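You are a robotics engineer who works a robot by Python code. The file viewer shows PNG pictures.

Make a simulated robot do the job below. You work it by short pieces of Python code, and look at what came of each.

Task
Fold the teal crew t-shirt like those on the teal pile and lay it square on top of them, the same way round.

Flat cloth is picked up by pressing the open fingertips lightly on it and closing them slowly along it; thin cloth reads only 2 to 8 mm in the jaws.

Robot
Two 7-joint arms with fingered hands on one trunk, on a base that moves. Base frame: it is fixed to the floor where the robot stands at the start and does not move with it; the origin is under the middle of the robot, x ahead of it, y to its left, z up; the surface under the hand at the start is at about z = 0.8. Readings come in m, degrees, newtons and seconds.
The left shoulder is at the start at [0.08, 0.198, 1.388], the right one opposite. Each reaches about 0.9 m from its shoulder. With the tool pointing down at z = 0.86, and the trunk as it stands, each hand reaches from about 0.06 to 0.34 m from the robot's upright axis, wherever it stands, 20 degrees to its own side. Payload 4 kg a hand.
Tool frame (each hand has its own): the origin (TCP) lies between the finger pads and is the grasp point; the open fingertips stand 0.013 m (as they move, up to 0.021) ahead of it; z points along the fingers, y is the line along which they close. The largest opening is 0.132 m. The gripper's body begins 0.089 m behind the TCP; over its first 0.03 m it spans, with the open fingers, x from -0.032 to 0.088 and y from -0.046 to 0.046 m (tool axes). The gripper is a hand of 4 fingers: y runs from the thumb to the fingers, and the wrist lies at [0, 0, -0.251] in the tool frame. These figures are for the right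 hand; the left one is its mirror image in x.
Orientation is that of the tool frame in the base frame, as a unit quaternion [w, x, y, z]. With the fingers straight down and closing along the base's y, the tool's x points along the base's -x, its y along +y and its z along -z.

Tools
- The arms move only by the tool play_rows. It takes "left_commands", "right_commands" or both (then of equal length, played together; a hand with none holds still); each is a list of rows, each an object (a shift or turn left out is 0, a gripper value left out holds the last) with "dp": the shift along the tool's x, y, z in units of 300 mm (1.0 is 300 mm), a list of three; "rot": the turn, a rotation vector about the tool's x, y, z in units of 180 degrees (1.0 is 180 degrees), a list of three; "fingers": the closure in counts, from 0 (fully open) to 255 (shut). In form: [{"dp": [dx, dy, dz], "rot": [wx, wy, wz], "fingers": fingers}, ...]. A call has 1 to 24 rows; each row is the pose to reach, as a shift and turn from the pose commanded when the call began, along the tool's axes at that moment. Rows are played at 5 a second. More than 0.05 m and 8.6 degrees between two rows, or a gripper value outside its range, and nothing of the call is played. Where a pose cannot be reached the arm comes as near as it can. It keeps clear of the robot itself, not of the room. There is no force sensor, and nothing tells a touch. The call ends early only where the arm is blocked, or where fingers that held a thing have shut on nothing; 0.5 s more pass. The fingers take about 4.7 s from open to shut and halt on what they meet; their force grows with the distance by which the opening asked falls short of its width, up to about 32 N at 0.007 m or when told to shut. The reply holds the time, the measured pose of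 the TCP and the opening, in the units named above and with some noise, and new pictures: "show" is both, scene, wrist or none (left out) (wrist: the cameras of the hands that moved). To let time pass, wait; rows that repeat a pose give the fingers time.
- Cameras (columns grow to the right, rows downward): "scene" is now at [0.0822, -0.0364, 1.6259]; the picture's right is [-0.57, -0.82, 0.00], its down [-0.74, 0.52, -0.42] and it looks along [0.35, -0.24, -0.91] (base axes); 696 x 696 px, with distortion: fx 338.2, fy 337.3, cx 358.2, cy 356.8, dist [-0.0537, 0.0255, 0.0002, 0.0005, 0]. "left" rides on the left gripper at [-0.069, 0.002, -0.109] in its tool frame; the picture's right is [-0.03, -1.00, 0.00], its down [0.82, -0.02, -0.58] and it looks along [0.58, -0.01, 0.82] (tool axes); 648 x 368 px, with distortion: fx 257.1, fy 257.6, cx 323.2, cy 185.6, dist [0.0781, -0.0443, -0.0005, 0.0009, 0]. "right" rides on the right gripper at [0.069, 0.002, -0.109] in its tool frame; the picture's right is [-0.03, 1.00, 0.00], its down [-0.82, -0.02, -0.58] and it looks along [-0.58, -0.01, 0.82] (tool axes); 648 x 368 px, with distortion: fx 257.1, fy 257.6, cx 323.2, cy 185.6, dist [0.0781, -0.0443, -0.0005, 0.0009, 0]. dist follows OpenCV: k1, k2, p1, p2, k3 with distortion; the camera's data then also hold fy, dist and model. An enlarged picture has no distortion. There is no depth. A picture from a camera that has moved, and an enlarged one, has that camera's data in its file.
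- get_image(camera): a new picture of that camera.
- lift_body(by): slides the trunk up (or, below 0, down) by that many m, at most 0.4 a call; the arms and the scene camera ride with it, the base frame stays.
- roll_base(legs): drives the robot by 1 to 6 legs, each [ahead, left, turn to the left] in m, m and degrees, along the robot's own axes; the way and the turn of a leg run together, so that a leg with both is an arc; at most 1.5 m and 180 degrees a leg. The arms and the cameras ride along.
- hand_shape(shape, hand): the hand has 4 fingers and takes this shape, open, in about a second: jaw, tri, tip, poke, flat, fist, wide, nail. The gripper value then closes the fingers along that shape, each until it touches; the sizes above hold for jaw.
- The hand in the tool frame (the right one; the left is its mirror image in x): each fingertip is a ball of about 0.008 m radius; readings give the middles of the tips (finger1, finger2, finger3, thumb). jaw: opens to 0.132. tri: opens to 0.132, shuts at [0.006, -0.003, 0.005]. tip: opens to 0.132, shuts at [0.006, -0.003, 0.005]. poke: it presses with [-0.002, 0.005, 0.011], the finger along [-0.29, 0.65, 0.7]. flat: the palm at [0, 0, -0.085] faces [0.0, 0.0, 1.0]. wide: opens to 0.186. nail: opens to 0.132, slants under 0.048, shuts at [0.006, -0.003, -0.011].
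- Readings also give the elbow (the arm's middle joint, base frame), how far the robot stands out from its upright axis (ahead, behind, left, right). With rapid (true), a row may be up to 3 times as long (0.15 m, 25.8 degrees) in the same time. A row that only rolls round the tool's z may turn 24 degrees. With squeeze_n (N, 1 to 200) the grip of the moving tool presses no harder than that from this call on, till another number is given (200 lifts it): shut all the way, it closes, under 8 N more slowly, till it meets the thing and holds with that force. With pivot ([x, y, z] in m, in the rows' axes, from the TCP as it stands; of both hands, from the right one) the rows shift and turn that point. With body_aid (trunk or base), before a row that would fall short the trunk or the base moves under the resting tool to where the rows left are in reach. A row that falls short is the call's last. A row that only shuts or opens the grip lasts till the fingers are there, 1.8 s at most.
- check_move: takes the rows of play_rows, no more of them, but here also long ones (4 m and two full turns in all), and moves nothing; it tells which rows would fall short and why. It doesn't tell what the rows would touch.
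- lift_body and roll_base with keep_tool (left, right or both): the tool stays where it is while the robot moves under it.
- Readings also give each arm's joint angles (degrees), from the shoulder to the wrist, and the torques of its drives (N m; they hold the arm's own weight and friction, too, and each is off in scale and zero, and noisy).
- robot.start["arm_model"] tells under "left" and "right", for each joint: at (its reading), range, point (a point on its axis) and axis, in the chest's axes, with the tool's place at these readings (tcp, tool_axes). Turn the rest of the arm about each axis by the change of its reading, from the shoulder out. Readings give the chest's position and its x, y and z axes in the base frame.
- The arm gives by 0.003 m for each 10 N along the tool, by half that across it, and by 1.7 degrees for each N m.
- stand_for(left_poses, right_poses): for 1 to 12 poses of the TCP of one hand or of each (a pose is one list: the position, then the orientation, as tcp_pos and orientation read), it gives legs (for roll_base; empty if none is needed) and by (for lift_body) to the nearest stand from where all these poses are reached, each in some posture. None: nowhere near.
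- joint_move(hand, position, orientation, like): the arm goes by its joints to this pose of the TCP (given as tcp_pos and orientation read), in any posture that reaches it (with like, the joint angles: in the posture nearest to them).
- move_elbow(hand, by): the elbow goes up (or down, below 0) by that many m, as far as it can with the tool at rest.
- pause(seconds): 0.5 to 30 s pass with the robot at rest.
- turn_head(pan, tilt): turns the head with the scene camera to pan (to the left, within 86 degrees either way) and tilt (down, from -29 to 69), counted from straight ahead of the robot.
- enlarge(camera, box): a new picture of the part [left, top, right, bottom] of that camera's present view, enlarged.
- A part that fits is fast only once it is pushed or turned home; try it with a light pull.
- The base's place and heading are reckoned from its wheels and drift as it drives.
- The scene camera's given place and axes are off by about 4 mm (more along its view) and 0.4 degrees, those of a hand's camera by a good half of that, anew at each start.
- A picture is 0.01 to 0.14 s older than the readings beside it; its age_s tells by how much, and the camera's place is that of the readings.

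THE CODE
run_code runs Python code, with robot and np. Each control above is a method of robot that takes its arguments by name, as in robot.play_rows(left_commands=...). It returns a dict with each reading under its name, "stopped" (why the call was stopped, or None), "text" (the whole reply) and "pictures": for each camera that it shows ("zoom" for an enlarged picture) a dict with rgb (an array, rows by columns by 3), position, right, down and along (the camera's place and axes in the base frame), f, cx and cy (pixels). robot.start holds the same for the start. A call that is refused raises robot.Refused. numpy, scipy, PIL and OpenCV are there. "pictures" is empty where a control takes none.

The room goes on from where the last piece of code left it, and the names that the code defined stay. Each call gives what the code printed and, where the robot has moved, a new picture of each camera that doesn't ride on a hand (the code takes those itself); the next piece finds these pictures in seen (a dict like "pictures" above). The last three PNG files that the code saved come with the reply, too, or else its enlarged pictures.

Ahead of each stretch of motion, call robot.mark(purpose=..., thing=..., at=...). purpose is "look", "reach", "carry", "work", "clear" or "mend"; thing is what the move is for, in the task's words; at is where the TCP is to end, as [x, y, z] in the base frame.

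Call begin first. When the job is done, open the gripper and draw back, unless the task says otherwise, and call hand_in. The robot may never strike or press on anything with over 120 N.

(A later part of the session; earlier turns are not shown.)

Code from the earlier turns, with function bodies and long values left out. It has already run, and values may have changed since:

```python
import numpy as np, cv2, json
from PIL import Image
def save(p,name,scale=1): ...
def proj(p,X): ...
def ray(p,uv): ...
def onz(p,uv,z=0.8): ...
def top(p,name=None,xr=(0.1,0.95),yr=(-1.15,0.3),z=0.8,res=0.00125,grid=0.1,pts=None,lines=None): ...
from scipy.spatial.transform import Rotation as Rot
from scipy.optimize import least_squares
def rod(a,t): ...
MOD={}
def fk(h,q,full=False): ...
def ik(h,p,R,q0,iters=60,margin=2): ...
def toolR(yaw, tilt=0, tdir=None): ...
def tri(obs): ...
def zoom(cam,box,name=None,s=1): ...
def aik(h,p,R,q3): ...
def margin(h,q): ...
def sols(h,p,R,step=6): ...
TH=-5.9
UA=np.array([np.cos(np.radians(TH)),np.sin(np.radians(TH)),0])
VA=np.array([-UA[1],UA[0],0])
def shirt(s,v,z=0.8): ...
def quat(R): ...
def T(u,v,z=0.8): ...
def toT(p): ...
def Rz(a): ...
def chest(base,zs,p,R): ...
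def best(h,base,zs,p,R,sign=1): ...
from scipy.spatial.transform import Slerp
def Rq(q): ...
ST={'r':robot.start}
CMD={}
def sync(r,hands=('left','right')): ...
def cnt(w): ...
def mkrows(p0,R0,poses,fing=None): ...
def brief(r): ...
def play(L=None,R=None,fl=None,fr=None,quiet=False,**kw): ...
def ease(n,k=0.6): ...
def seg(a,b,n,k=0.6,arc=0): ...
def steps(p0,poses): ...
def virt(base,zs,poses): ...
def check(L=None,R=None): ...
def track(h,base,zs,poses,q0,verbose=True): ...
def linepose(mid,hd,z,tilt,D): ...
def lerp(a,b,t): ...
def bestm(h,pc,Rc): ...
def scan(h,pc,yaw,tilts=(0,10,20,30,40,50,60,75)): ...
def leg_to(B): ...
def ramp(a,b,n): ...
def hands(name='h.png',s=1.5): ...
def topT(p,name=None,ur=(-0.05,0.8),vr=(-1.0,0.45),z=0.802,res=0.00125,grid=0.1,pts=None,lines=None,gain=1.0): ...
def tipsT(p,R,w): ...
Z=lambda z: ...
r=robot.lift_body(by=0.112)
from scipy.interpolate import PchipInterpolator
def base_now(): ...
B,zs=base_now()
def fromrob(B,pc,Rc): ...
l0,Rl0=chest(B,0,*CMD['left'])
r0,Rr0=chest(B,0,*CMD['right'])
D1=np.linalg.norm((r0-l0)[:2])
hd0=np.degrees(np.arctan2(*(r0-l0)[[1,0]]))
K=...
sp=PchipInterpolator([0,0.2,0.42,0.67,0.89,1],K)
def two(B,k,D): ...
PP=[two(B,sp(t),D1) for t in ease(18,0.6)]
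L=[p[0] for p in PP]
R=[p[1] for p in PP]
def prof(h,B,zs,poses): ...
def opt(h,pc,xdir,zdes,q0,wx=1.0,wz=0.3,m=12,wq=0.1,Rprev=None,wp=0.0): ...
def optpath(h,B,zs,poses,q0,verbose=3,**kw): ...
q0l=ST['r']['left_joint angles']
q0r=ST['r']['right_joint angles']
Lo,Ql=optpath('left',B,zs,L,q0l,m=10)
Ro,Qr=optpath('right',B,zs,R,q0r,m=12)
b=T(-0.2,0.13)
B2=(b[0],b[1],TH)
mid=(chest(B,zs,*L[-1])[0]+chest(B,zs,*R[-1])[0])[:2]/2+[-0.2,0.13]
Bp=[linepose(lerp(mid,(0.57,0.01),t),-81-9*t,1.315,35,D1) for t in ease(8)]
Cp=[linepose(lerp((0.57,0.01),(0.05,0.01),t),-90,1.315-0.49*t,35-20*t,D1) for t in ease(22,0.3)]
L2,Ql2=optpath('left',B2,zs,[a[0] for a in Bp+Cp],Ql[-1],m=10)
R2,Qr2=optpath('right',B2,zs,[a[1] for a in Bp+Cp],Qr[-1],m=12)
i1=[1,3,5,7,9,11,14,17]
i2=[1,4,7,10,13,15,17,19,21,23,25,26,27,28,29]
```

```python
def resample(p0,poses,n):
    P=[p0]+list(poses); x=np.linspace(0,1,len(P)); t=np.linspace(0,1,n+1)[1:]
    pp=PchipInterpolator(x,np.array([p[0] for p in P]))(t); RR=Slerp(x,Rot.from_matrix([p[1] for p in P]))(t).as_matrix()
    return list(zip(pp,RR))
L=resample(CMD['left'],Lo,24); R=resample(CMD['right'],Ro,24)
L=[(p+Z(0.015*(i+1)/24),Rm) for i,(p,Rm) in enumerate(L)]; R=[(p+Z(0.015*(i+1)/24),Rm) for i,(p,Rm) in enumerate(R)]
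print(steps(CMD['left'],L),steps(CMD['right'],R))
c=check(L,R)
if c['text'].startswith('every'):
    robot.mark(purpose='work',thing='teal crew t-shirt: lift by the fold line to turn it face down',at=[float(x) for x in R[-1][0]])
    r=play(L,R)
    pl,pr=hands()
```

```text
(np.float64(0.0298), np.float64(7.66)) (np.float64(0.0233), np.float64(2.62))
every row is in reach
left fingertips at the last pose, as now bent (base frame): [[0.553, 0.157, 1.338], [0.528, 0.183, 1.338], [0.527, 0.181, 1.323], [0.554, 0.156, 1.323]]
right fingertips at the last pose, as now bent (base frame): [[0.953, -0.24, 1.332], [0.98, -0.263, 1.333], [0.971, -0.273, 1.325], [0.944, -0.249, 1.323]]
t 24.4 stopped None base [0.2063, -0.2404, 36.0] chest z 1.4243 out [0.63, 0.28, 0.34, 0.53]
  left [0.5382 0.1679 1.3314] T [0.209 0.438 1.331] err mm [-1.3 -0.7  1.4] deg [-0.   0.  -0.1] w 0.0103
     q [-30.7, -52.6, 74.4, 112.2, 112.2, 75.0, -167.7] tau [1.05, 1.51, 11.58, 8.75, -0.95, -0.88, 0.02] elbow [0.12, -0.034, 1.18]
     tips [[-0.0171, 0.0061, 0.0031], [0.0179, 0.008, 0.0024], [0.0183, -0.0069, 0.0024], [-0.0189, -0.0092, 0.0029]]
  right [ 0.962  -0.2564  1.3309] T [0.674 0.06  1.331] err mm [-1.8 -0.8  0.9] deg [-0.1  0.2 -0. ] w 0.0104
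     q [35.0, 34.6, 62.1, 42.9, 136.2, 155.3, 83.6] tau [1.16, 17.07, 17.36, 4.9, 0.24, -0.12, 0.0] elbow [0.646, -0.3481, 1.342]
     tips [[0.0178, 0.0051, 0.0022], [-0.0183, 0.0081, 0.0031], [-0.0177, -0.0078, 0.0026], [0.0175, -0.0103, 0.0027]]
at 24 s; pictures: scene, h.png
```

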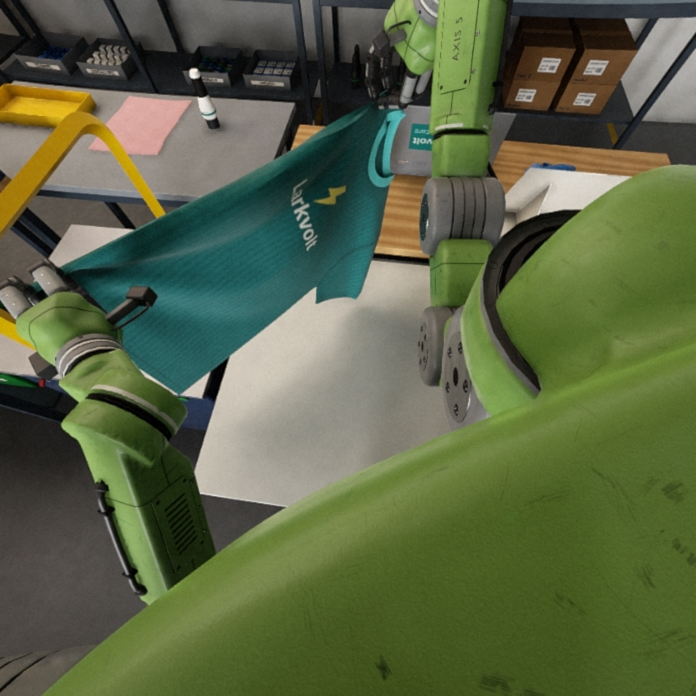

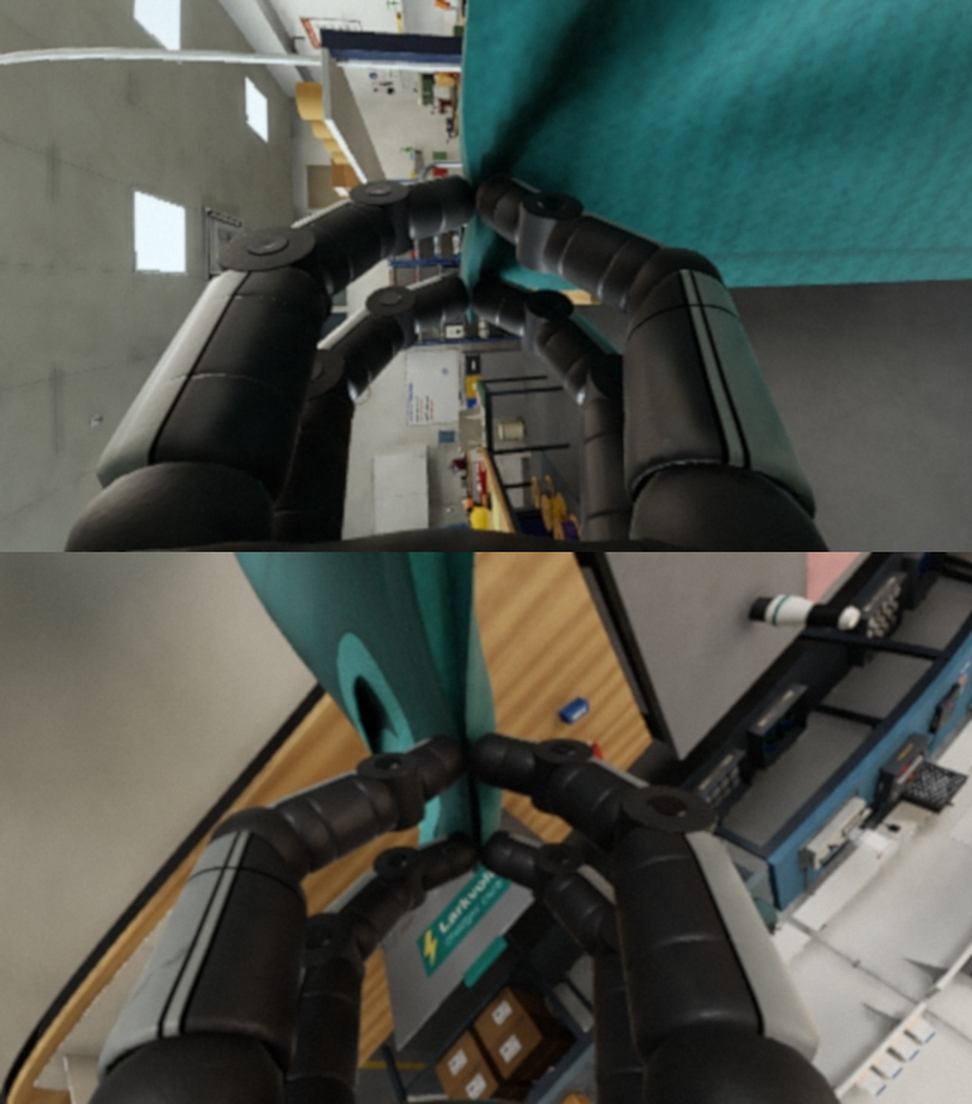

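```python
b=T(-0.21,0.115); B2=(b[0],b[1],TH)
robot.mark(purpose='work',thing='teal crew t-shirt: turn it to lie along the table',at=[float(x) for x in T(0.4,-0.33,1.33)])
r=robot.roll_base(legs=[leg_to(B2)]); sync(r); brief(r)
r=robot.turn_head(pan=-3,tilt=55); ST['r']=r
```

```text
t 27.5 stopped None base [0.0866, -0.1062, -6.5] chest z 1.4243 out [0.63, 0.28, 0.34, 0.53]
  left [ 0.6042 -0.0254  1.3317] T [0.294 0.253 1.332] err mm [0. 0. 0.] deg [0. 0. 0.] w 0.0101
     q [-30.9, -52.6, 74.4, 112.2, 112.0, 75.2, -167.6] tau [0.85, 1.99, 11.76, 8.39, -1.01, -0.81, 0.04] elbow [0.159, 0.105, 1.18]
     tips [[-0.0171, 0.0061, 0.0031], [0.0179, 0.008, 0.0024], [0.0183, -0.0069, 0.0024], [-0.0186, -0.008, 0.0032]]
  right [ 0.6351 -0.6239  1.3313] T [ 0.386 -0.34   1.331] err mm [0. 0. 0.] deg [0. 0. 0.] w 0.0104
     q [35.0, 34.6, 62.0, 43.0, 136.3, 155.2, 83.6] tau [0.97, 16.88, 17.5, 4.62, 0.24, -0.1, 0.0] elbow [0.34, -0.481, 1.342]
     tips [[0.0178, 0.0051, 0.0022], [-0.0183, 0.0081, 0.0031], [-0.0177, -0.0078, 0.0026], [0.0175, -0.0103, 0.0027]]
at 29 s; pictures: scene
```

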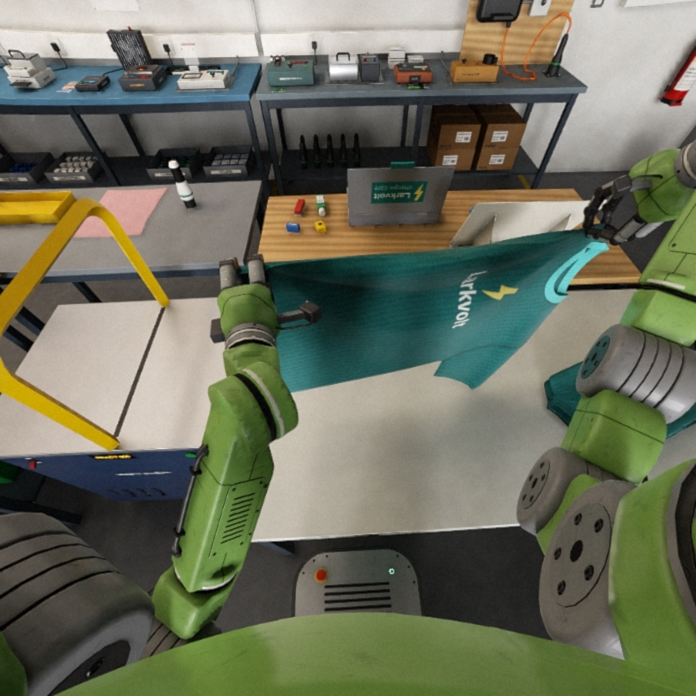

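```python
Ps=robot.get_image(camera='scene')['pictures']['scene']
topT(Ps,'t1.png',ur=(-0.1,0.85),vr=(-1.05,0.55),z=0.8,res=0.0014)
def onplane(p,uv,a,b):
    nrm=np.cross(b-a,[0,0,1.]); d=ray(p,uv); o=np.array(p['position'])
    return o+d*(((a-o)@nrm)/(d@nrm))[:,None]
print(toT(onplane(Ps,[(472,389),(434,376),(441,362),(292,391),(400,256)],CMD['left'][0],CMD['right'][0])))
B,zs=base_now()
l0=toT(CMD['left'][0]); r0=toT(CMD['right'][0]); mid=(l0+r0)[:2]/2; hd0=np.degrees(np.arctan2(r0[1]-l0[1],r0[0]-l0[0])); print(mid,hd0,np.linalg.norm(l0-r0))
Bp=[linepose(lerp(mid,(0.585,0.015),t),hd0+(-90-hd0)*t,1.331,30+5*t,D1) for t in ease(12,0.9)]
Cp=[linepose(lerp((0.585,0.015),(0.055,0.015),t),-90,1.331-0.506*t,35-18*t,D1) for t in ease(24,0.5)]
L2,Ql2=optpath('left',B,zs,[a[0] for a in Bp+Cp],ST['r']['left_joint angles'],m=8,verbose=5)
R2,Qr2=optpath('right',B,zs,[a[1] for a in Bp+Cp],ST['r']['right_joint angles'],m=10,verbose=5)
print(steps(CMD['left'],L2),steps(CMD['right'],R2))
ii=list(range(1,12,2))+list(range(12,36,2))+[35]
c=check([L2[i] for i in ii],[R2[i] for i in ii])
```

```text
[[ 0.3735 -0.2567  0.7882]
 [ 0.3511 -0.1132  0.9133]
 [ 0.3521 -0.1191  0.9776]
 [ 0.2948  0.2482  0.9716]
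 [ 0.3302  0.0216  1.3257]]
[ 0.3403 -0.0435] -81.14449619651273 0.5992972718109103
  l 0 [0.3  0.25 1.33] [ -29.  -58.   84.  104.  113.   74. -164.] m 8 e 0.0 xlag 4 xz -0.04 toolz [ 0.97  0.19 -0.16]
  l 5 [0.44 0.28 1.33] [ -11.  -36.   87.   72.  136.   48. -164.] m 8 e 0.0 xlag 5 xz -0.04 toolz [ 0.99  0.14 -0.06]
  l 10 [0.58 0.31 1.33] [  -3.   -3.   87.   26.  149.   30. -164.] m 8 e 0.0 xlag 6 xz -0.03 toolz [ 0.99  0.11 -0.07]
  l 15 [0.52 0.31 1.27] [  -3.  -22.   87.   44.  149.   30. -164.] m 8 e 0.0 xlag 6 xz -0.03 toolz [ 0.99  0.1  -0.09]
  l 20 [0.4  0.31 1.16] [  -4.  -54.   87.   67.  149.   32. -164.] m 8 e 0.0 xlag 6 xz -0.01 toolz [ 0.96  0.1  -0.26]
  l 25 [0.27 0.31 1.03] [  -8.  -58.   50.  100.  146.   39. -164.] m 8 e 0.0 xlag 6 xz 0.02 toolz [ 0.88  0.1  -0.46]
  l 30 [0.14 0.31 0.91] [ -12.  -58.   27.  111.  147.   44. -164.] m 8 e 0.0 xlag 4 xz 0.04 toolz [ 0.71  0.07 -0.7 ]
  l 35 [0.06 0.31 0.82] [ -15.  -58.   20.  107.  150.   46. -164.] m 8 e 0.0 xlag 3 xz 0.04 toolz [ 0.54  0.05 -0.84]
  r 0 [ 0.39 -0.34  1.33] [ 34.  37.  59.  43. 137. 153.  86.] m 11 e 0.0 xlag 0 xz -0.0 toolz [ 0.49  0.07 -0.87]
  r 5 [ 0.49 -0.31  1.33] [ 26.  52.  38.  44. 148. 132. 109.] m 16 e 0.0 xlag 0 xz -0.0 toolz [ 0.53  0.04 -0.85]
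  r 10 [ 0.58 -0.29  1.33] [ 19.  78.   4.  41. 154. 110. 128.] m 10 e 0.0 xlag 1 xz -0.02 toolz [ 0.56 -0.02 -0.83]
  r 15 [ 0.52 -0.28  1.27] [ 21.  59.   8.  65. 146. 127. 119.] m 18 e 0.0 xlag 0 xz 0.0 toolz [ 0.53  0.   -0.85]
  r 20 [ 0.4  -0.28  1.16] [ 26.  29.  16.  90. 139. 140. 107.] m 24 e 0.0 xlag 0 xz 0.0 toolz [ 0.48  0.   -0.88]
  r 25 [ 0.27 -0.28  1.03] [ 34.   5.  13. 108. 143. 135. 101.] m 21 e 0.0 xlag 0 xz 0.0 toolz [ 0.39  0.   -0.92]
  r 30 [ 0.14 -0.28  0.91] [ 46. -11.   4. 114. 154. 116.  98.] m 10 e 0.0 xlag 0 xz 0.0 toolz [ 0.31  0.   -0.95]
  r 35 [ 0.06 -0.28  0.82] [ 54. -13.  -5. 111. 154. 107.  92.] m 10 e 0.0 xlag 0 xz 0.0 toolz [ 0.17  0.   -0.99]
(np.float64(0.0381), np.float64(3.78)) (np.float64(0.0381), np.float64(2.04))
every row is in reach
left fingertips at the last pose, as now bent (base frame): [[0.379, 0.042, 0.825], [0.383, 0.078, 0.827], [0.37, 0.079, 0.82], [0.367, 0.042, 0.817]]
right fingertips at the last pose, as now bent (base frame): [[0.319, -0.518, 0.824], [0.317, -0.554, 0.823], [0.301, -0.553, 0.82], [0.303, -0.517, 0.82]]
at 30 s; pictures: scene, t1.png
```

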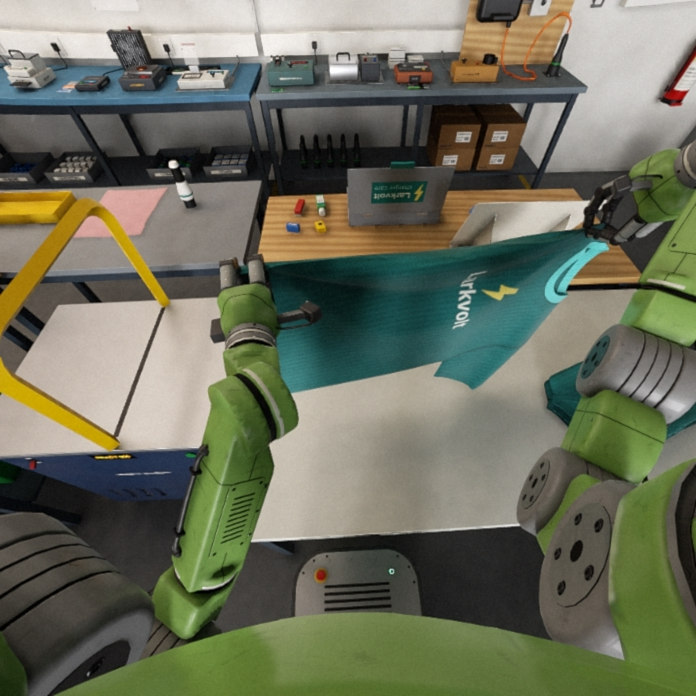

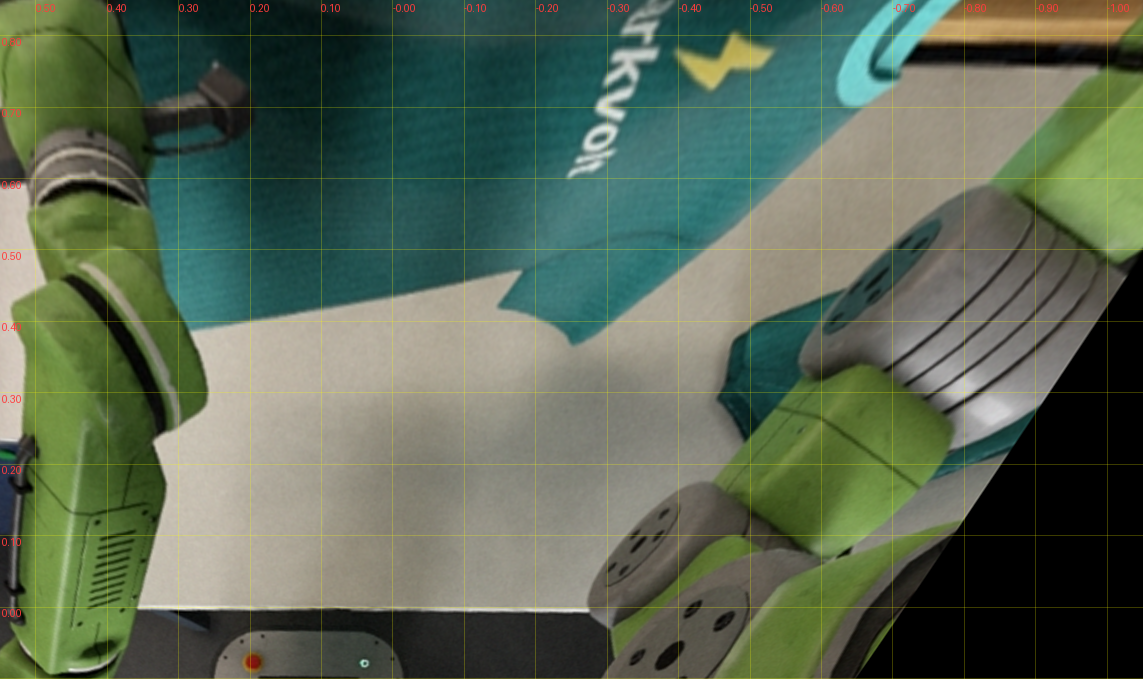

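```python
spC=PchipInterpolator([0,0.05,0.2,0.55,0.92,1],np.array([[0.595,1.331],[0.58,1.305],[0.495,1.243],[0.305,1.06],[0.10,0.862],[0.055,0.826]]))
def Cpose(t):
    u,z=spC(t); return linepose((u,0.015),-90,z,35-18*t,D1)
Bp=[linepose(lerp(mid,(0.595,0.015),t),hd0+(-90-hd0)*t,1.331,30+5*t,D1) for t in ease(12,0.9)]
Cp=[Cpose(0.42*t) for t in ease(12,0.6)]
L2,Ql2=optpath('left',B,zs,[a[0] for a in Bp+Cp],ST['r']['left_joint angles'],m=8,verbose=0)
R2,Qr2=optpath('right',B,zs,[a[1] for a in Bp+Cp],ST['r']['right_joint angles'],m=10,verbose=0)
print(steps(CMD['left'],L2),steps(CMD['right'],R2))
c=check(L2,R2)
if c['text'].startswith('every'):
    robot.mark(purpose='work',thing='teal crew t-shirt: lay it face down with the first side folded in',at=[float(x) for x in Cpose(1)[1][0]])
    r=play(L2,R2)
    Ps=robot.get_image(camera='scene')['pictures']['scene']
    z_=zoom('scene',[220,220,640,520],'z1.png',1.4)
    pl,pr=hands()
```

```text
(np.float64(0.0368), np.float64(2.22)) (np.float64(0.033), np.float64(2.02))
every row is in reach
left fingertips at the last pose, as now bent (base frame): [[0.697, 0.01, 1.135], [0.697, 0.046, 1.137], [0.692, 0.046, 1.123], [0.693, 0.009, 1.122]]
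right fingertips at the last pose, as now bent (base frame): [[0.637, -0.551, 1.131], [0.636, -0.587, 1.131], [0.622, -0.586, 1.124], [0.624, -0.55, 1.123]]
t 35.6 stopped None base [0.0866, -0.1061, -6.5] chest z 1.4275 out [0.62, 0.28, 0.28, 0.46]
  left [0.6919 0.0276 1.1302] T [0.376 0.314 1.13 ] err mm [ 0.4 -0.7 -0.2] deg [ 0.2 -0.1 -0.1] w 0.0101
     q [-5.7, -53.3, 75.6, 79.3, 148.0, 38.1, -166.9] tau [0.84, 2.79, 13.19, 10.01, -0.42, -0.7, 0.03] elbow [0.152, 0.09, 1.186]
     tips [[-0.0171, 0.0061, 0.0031], [0.0179, 0.008, 0.0024], [0.0183, -0.0069, 0.0024], [-0.0186, -0.008, 0.0032]]
  right [ 0.6302 -0.5682  1.1304] T [ 0.376 -0.285  1.13 ] err mm [0.4 0.3 0. ] deg [ 0.1 -0.3  0.3] w 0.0104
     q [27.5, 27.9, 6.5, 101.4, 136.9, 143.5, 102.9] tau [0.67, 15.06, 16.22, 4.9, 0.0, -0.09, -0.04] elbow [0.315, -0.423, 1.161]
     tips [[0.0178, 0.0051, 0.0022], [-0.0177, 0.0072, 0.003], [-0.0177, -0.0078, 0.0026], [0.0168, -0.01, 0.0027]]
at 36 s; pictures: scene, z1.png, h.png
```

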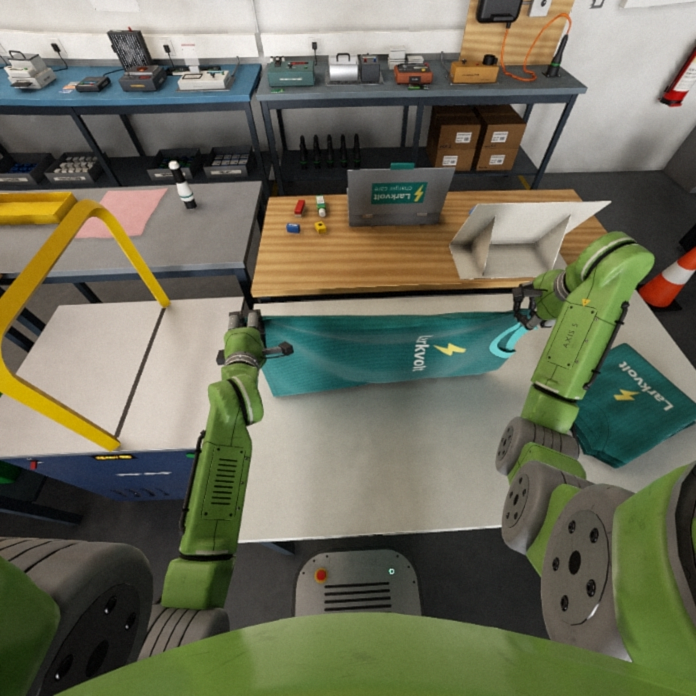

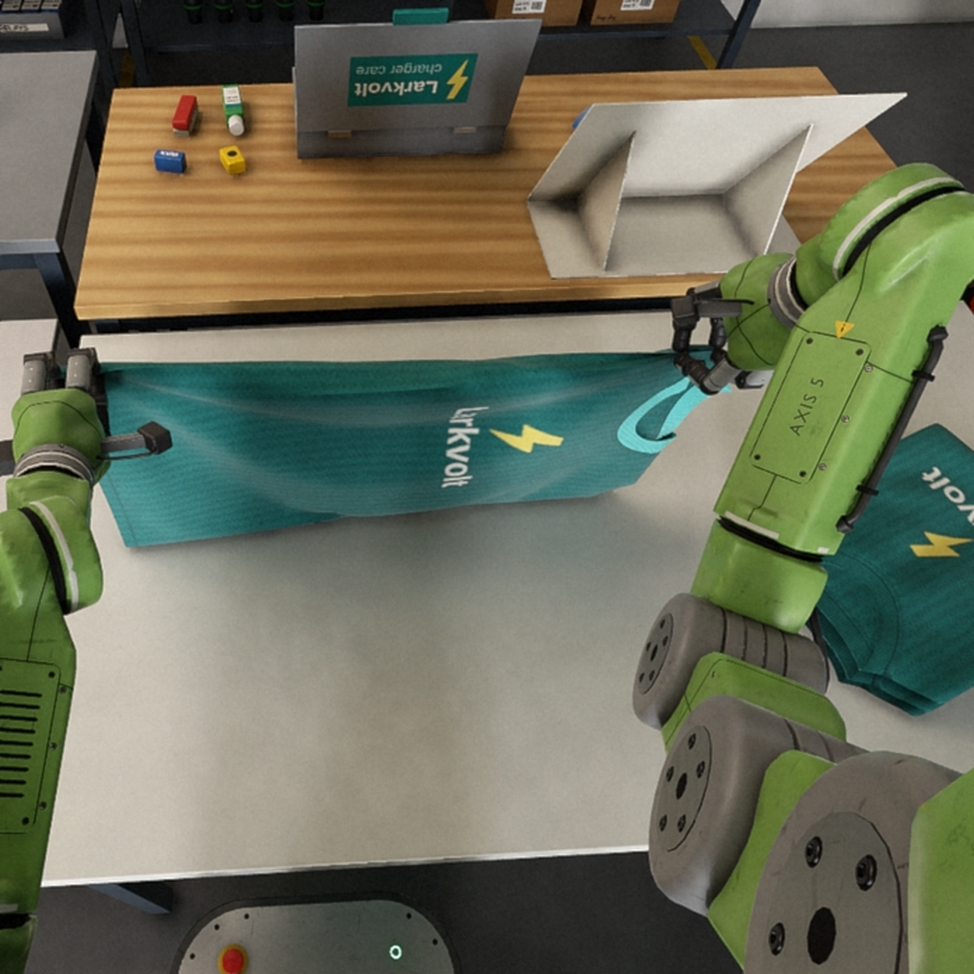

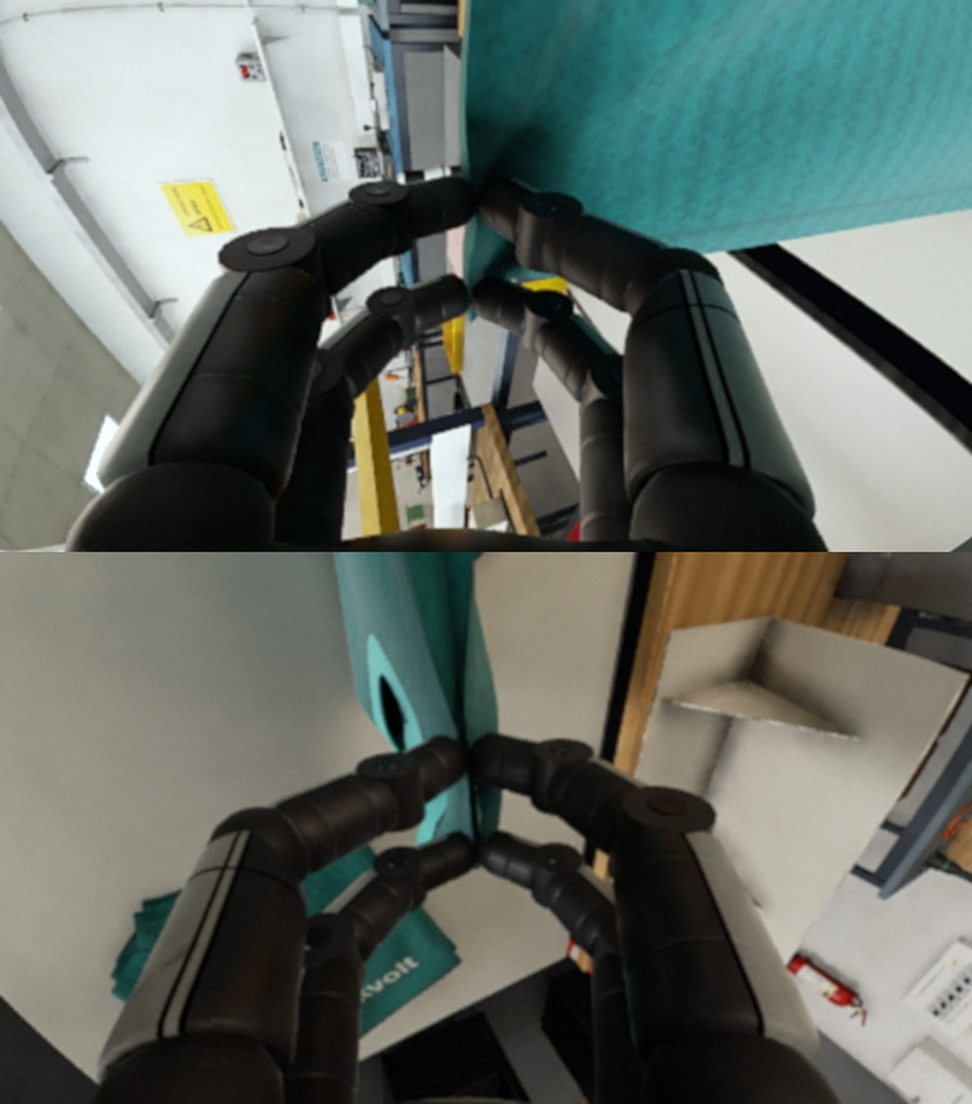

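```python
Cp=[Cpose(0.42+0.58*t) for t in ease(18,0.7)]
L2,Ql2=optpath('left',B,zs,[a[0] for a in Cp],ST['r']['left_joint angles'],m=8,verbose=0)
R2,Qr2=optpath('right',B,zs,[a[1] for a in Cp],ST['r']['right_joint angles'],m=10,verbose=0)
print(steps(CMD['left'],L2),steps(CMD['right'],R2))
c=check(L2,R2)
if c['text'].startswith('every'):
    r=play(L2,R2)
    Ps=robot.get_image(camera='scene')['pictures']['scene']
    z_=zoom('scene',[220,300,620,570])
    topT(z_,'t1.png',ur=(-0.05,0.75),vr=(-0.55,0.48),res=0.001)
    pl,pr=hands()
```

```text
(np.float64(0.0339), np.float64(3.37)) (np.float64(0.0339), np.float64(2.04))
every row is in reach
left fingertips at the last pose, as now bent (base frame): [[0.379, 0.042, 0.826], [0.383, 0.078, 0.828], [0.37, 0.079, 0.821], [0.367, 0.042, 0.818]]
right fingertips at the last pose, as now bent (base frame): [[0.319, -0.518, 0.825], [0.316, -0.554, 0.824], [0.301, -0.553, 0.821], [0.303, -0.518, 0.821]]
t 42.0 stopped None base [0.0866, -0.1061, -6.5] chest z 1.4237 out [0.31, 0.28, 0.32, 0.45]
  left [0.3738 0.0607 0.8258] T [0.056 0.315 0.826] err mm [ 1.1 -0.5 -0.2] deg [-0.1  0.1 -0.3] w 0.0101
     q [-15.3, -57.7, 19.1, 107.7, 150.7, 46.1, -164.7] tau [0.97, -3.48, 4.96, 8.11, -0.1, -0.28, 0.01] elbow [-0.014, 0.163, 1.18]
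     tips [[-0.0171, 0.0061, 0.0031], [0.0179, 0.008, 0.0024], [0.0181, -0.0068, 0.003], [-0.0189, -0.009, 0.0031]]
  right [ 0.3102 -0.5359  0.8257] T [ 0.054 -0.285  0.826] err mm [-0.8 -0.4 -0.3] deg [-0.  -0.1  0.1] w 0.0103
     q [54.9, -17.8, 4.8, 106.2, 154.5, 106.2, 91.0] tau [0.79, 3.9, 9.98, 5.79, 0.0, -0.04, -0.02] elbow [0.1199, -0.263, 1.092]
     tips [[0.0185, 0.005, 0.002], [-0.018, 0.0065, 0.0022], [-0.0177, -0.0078, 0.0026], [0.0182, -0.0105, 0.0033]]
at 42 s; pictures: scene, t1.png, h.png
```

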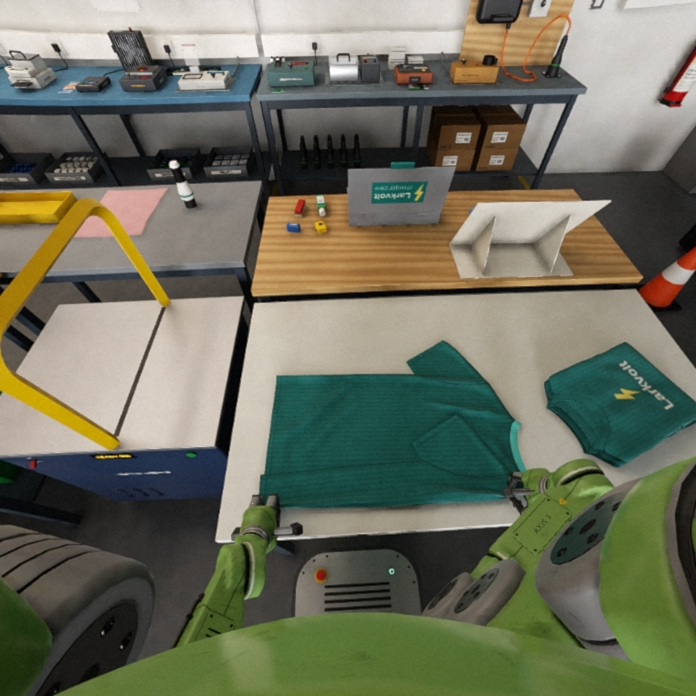

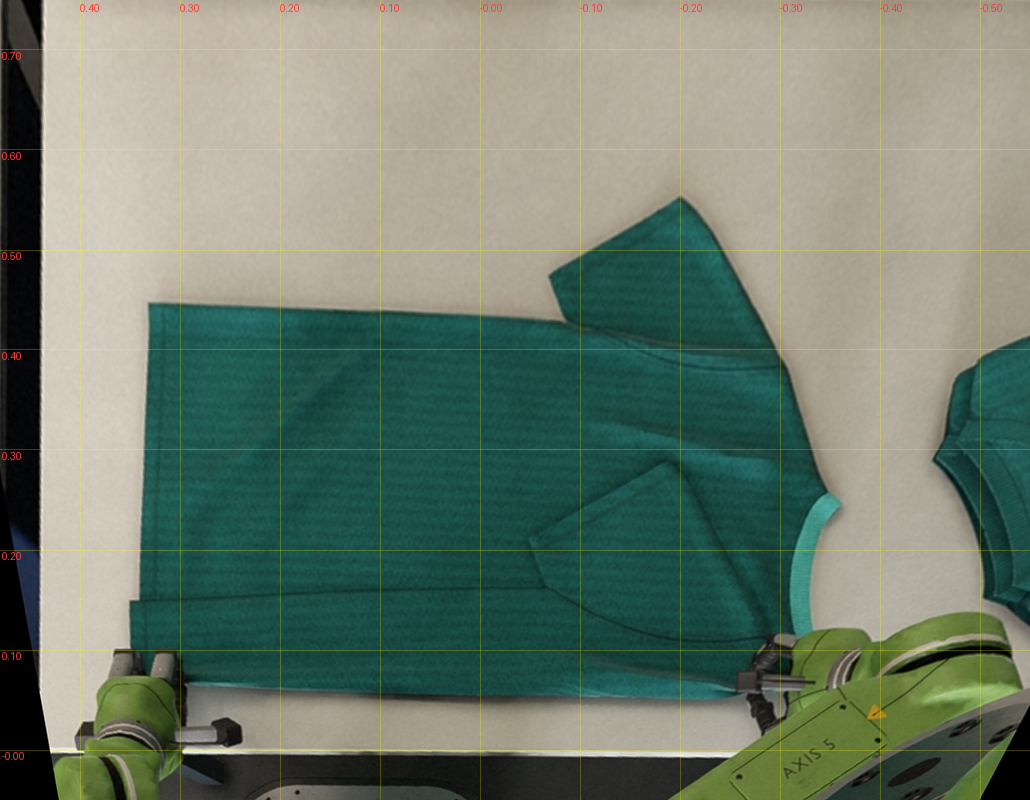

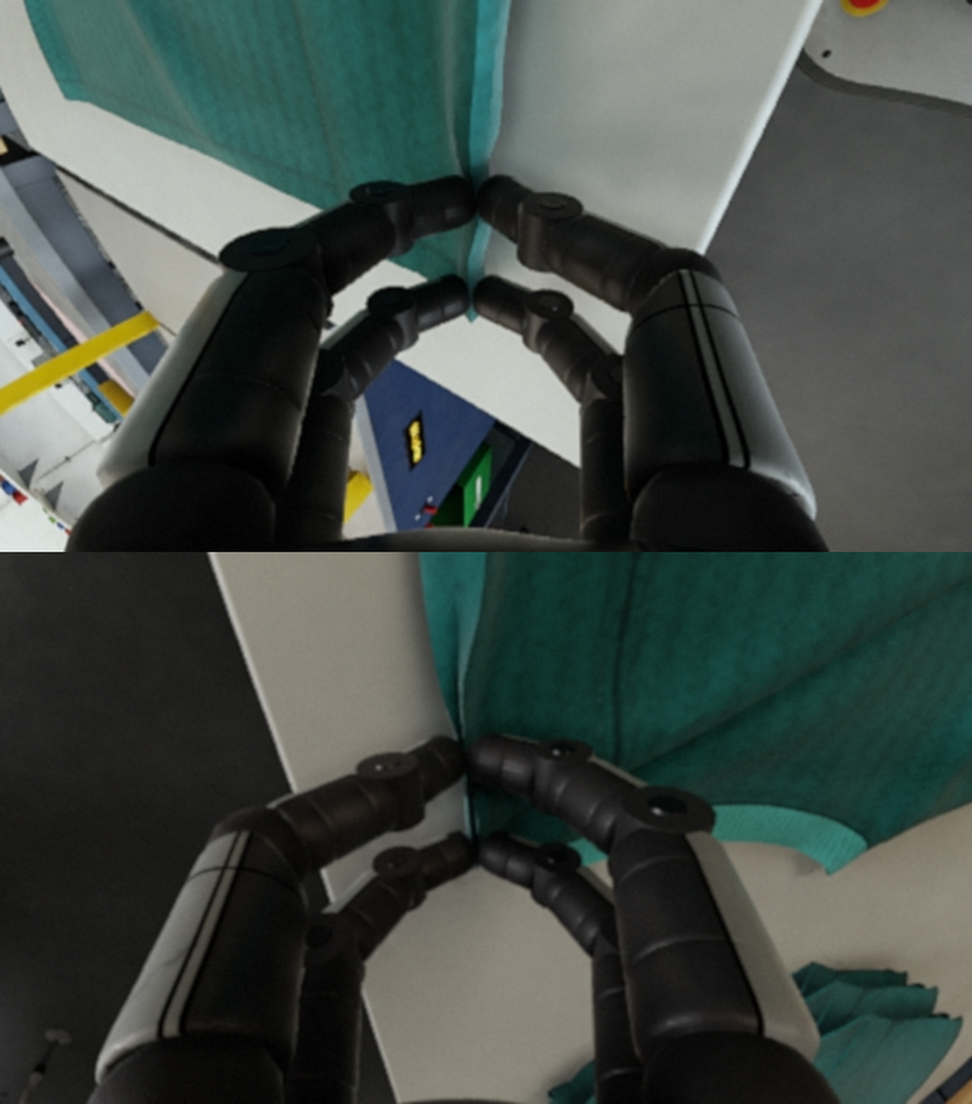

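```python
def off(pose,du=0,dv=0,dz=0): return (pose[0]+du*UA+dv*VA+Z(dz),pose[1])
l,r_=CMD['left'],CMD['right']
ofs=[(-0.002,-0.002),(-0.005,-0.002),(-0.008,0.0),(-0.011,0.002),(-0.014,0.006),(-0.018,0.014),(-0.022,0.03),(-0.024,0.052),(-0.022,0.072),(-0.02,0.085)]
L=[off(l,a,0,b_) for a,b_ in ofs]; R=[off(r_,a,0,b_-0.002) for a,b_ in ofs]
f=[cnt(w) for w in (0.013,0.019,0.025,0.030,0.035,0.040,0.040,0.040,0.040,0.040)]
c=check(L,R)
if c['text'].startswith('every'):
    robot.mark(purpose='clear',thing='teal crew t-shirt',at=[float(x) for x in R[-1][0]])
    r=play(L,R,f,f)
    z_=zoom('scene',[220,300,620,570])
    topT(z_,'t1.png',ur=(-0.05,0.65),vr=(-0.5,0.45),res=0.0008,grid=0.05,gain=1.15)
    pl,pr=hands()
```

```text
every row is in reach
left fingertips at the last pose, as now bent (base frame): [[0.359, 0.044, 0.911], [0.363, 0.08, 0.913], [0.351, 0.081, 0.905], [0.347, 0.045, 0.902]]
right fingertips at the last pose, as now bent (base frame): [[0.298, -0.516, 0.907], [0.296, -0.552, 0.908], [0.282, -0.551, 0.904], [0.283, -0.515, 0.904]]
t 44.5 stopped None base [0.0866, -0.1061, -6.5] chest z 1.4215 out [0.3, 0.28, 0.38, 0.45]
  left [0.3537 0.0623 0.911 ] T [0.036 0.314 0.911] err mm [ 0.9 -1.   0. ] deg [-0.   0.  -0.2] w 0.0407
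     q [-26.0, -60.9, 7.8, 133.3, 142.5, 62.7, -161.0] tau [0.32, -4.32, 3.42, 8.77, -0.49, -0.4, 0.07] elbow [-0.03, 0.221, 1.21]
     tips [[-0.0184, 0.0274, 0.0057], [0.018, 0.0284, 0.0057], [0.0186, -0.0289, 0.0051], [-0.0179, -0.0279, 0.0053]]
  right [ 0.2909 -0.5339  0.9085] T [ 0.035 -0.285  0.908] err mm [-0.3 -0.4 -0.5] deg [ 0.  -0.1 -0. ] w 0.0395
     q [58.6, -25.2, 17.0, 115.8, 142.8, 128.2, 77.3] tau [1.28, 3.25, 10.82, 5.86, 0.11, 0.09, -0.06] elbow [0.12, -0.256, 1.098]
     tips [[0.0185, 0.0281, 0.0049], [-0.0185, 0.0279, 0.0067], [-0.0178, -0.0274, 0.0057], [0.0183, -0.0279, 0.0048]]
at 44 s; pictures: scene, t1.png, h.png
```

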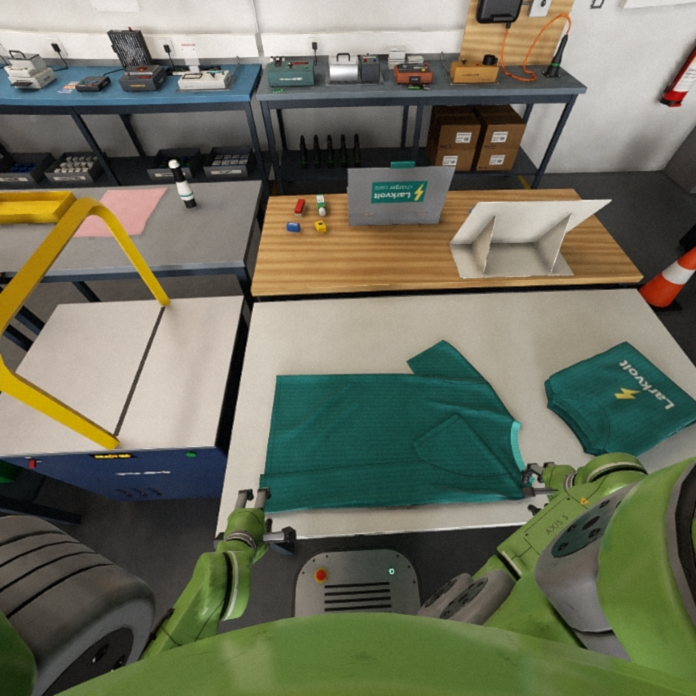

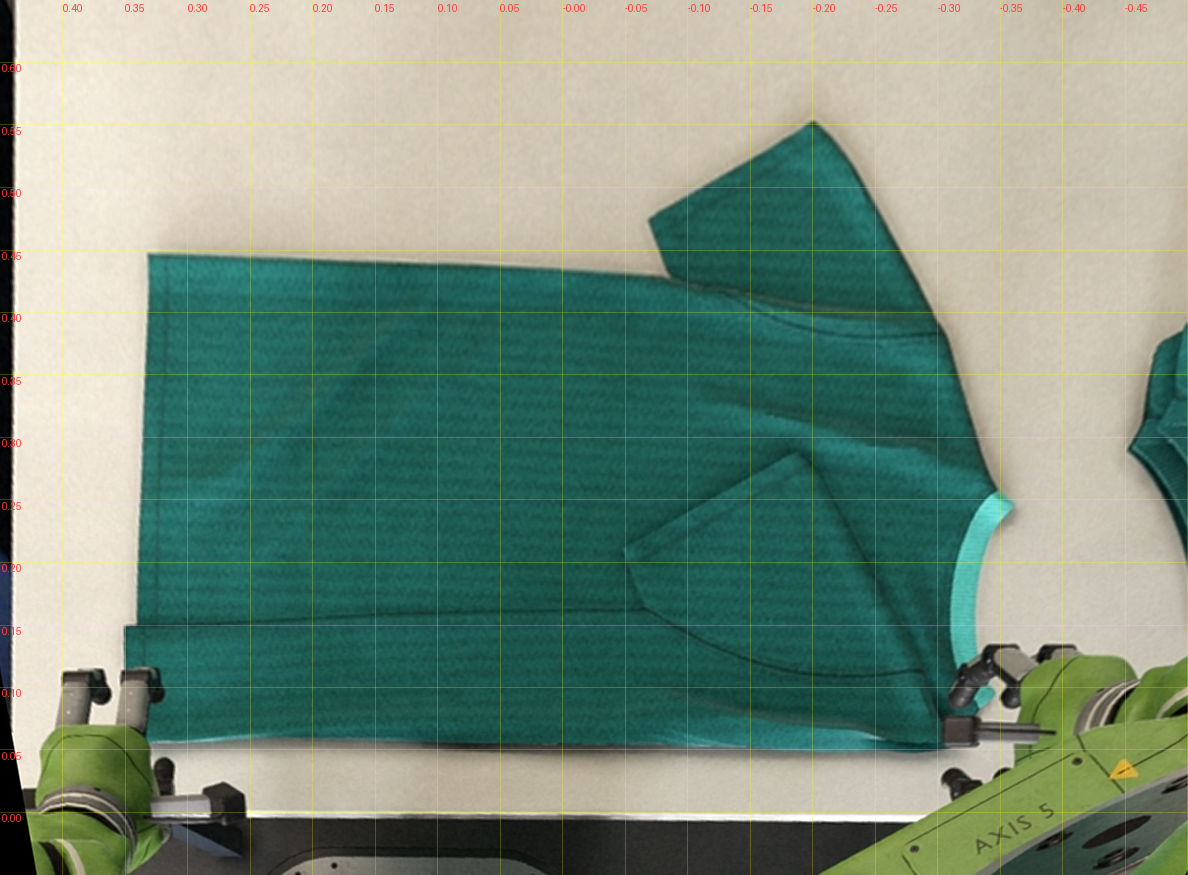

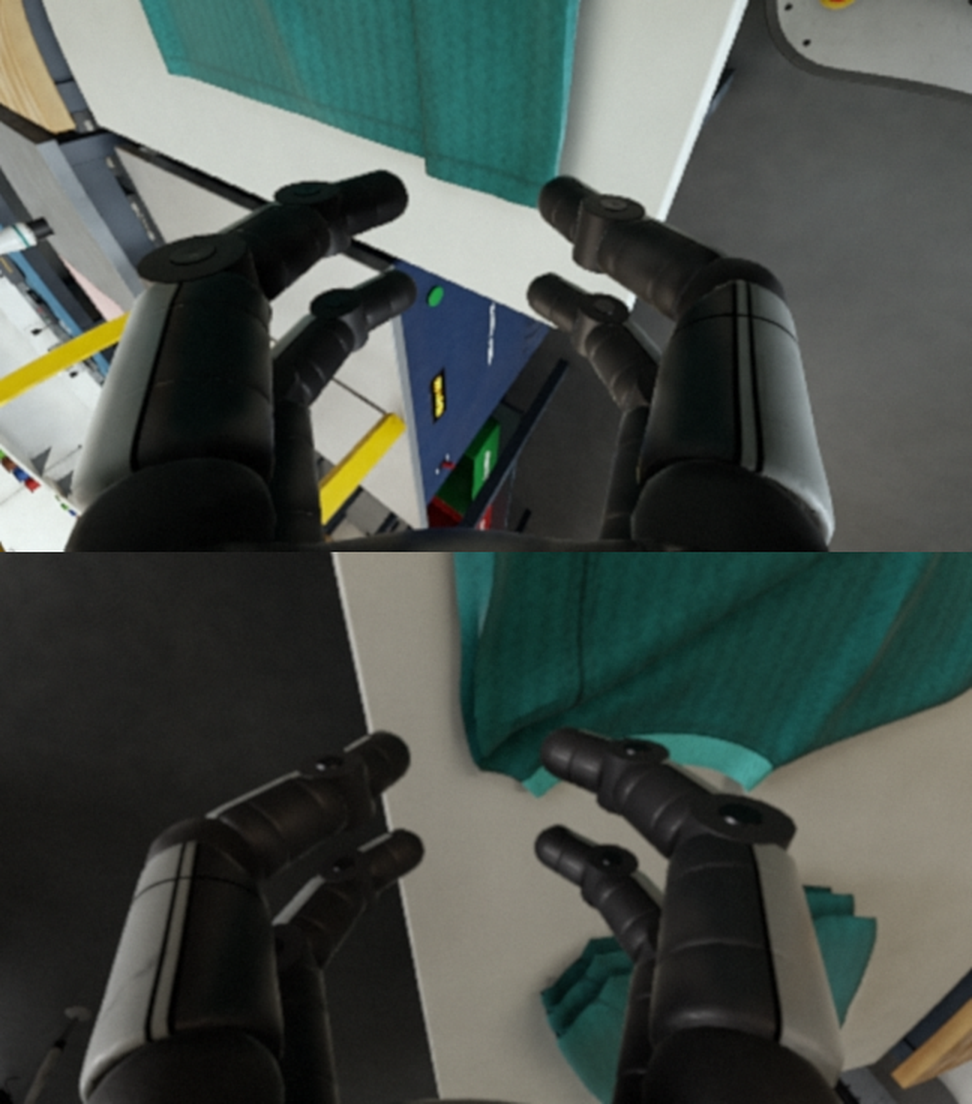

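```python
Zpile=zoom('scene',[530,320,696,486],'z1.png',1.4)
a=topT(Zpile,'t2.png',ur=(0.0,0.6),vr=(-0.95,-0.38),z=0.853,res=0.0007,grid=0.05,gain=1.3)
a=topT(pl,None,ur=(-0.02,0.5),vr=(0.1,0.42),res=0.0007,grid=0.05)
b=topT(pr,None,ur=(-0.02,0.5),vr=(-0.55,-0.1),res=0.0007,grid=0.05,gain=1.7)
Image.fromarray(np.hstack([np.array(a),np.array(b)])).save('t1.png')
```

```text
at 44 s; pictures: z1.png, t2.png, t1.png
```

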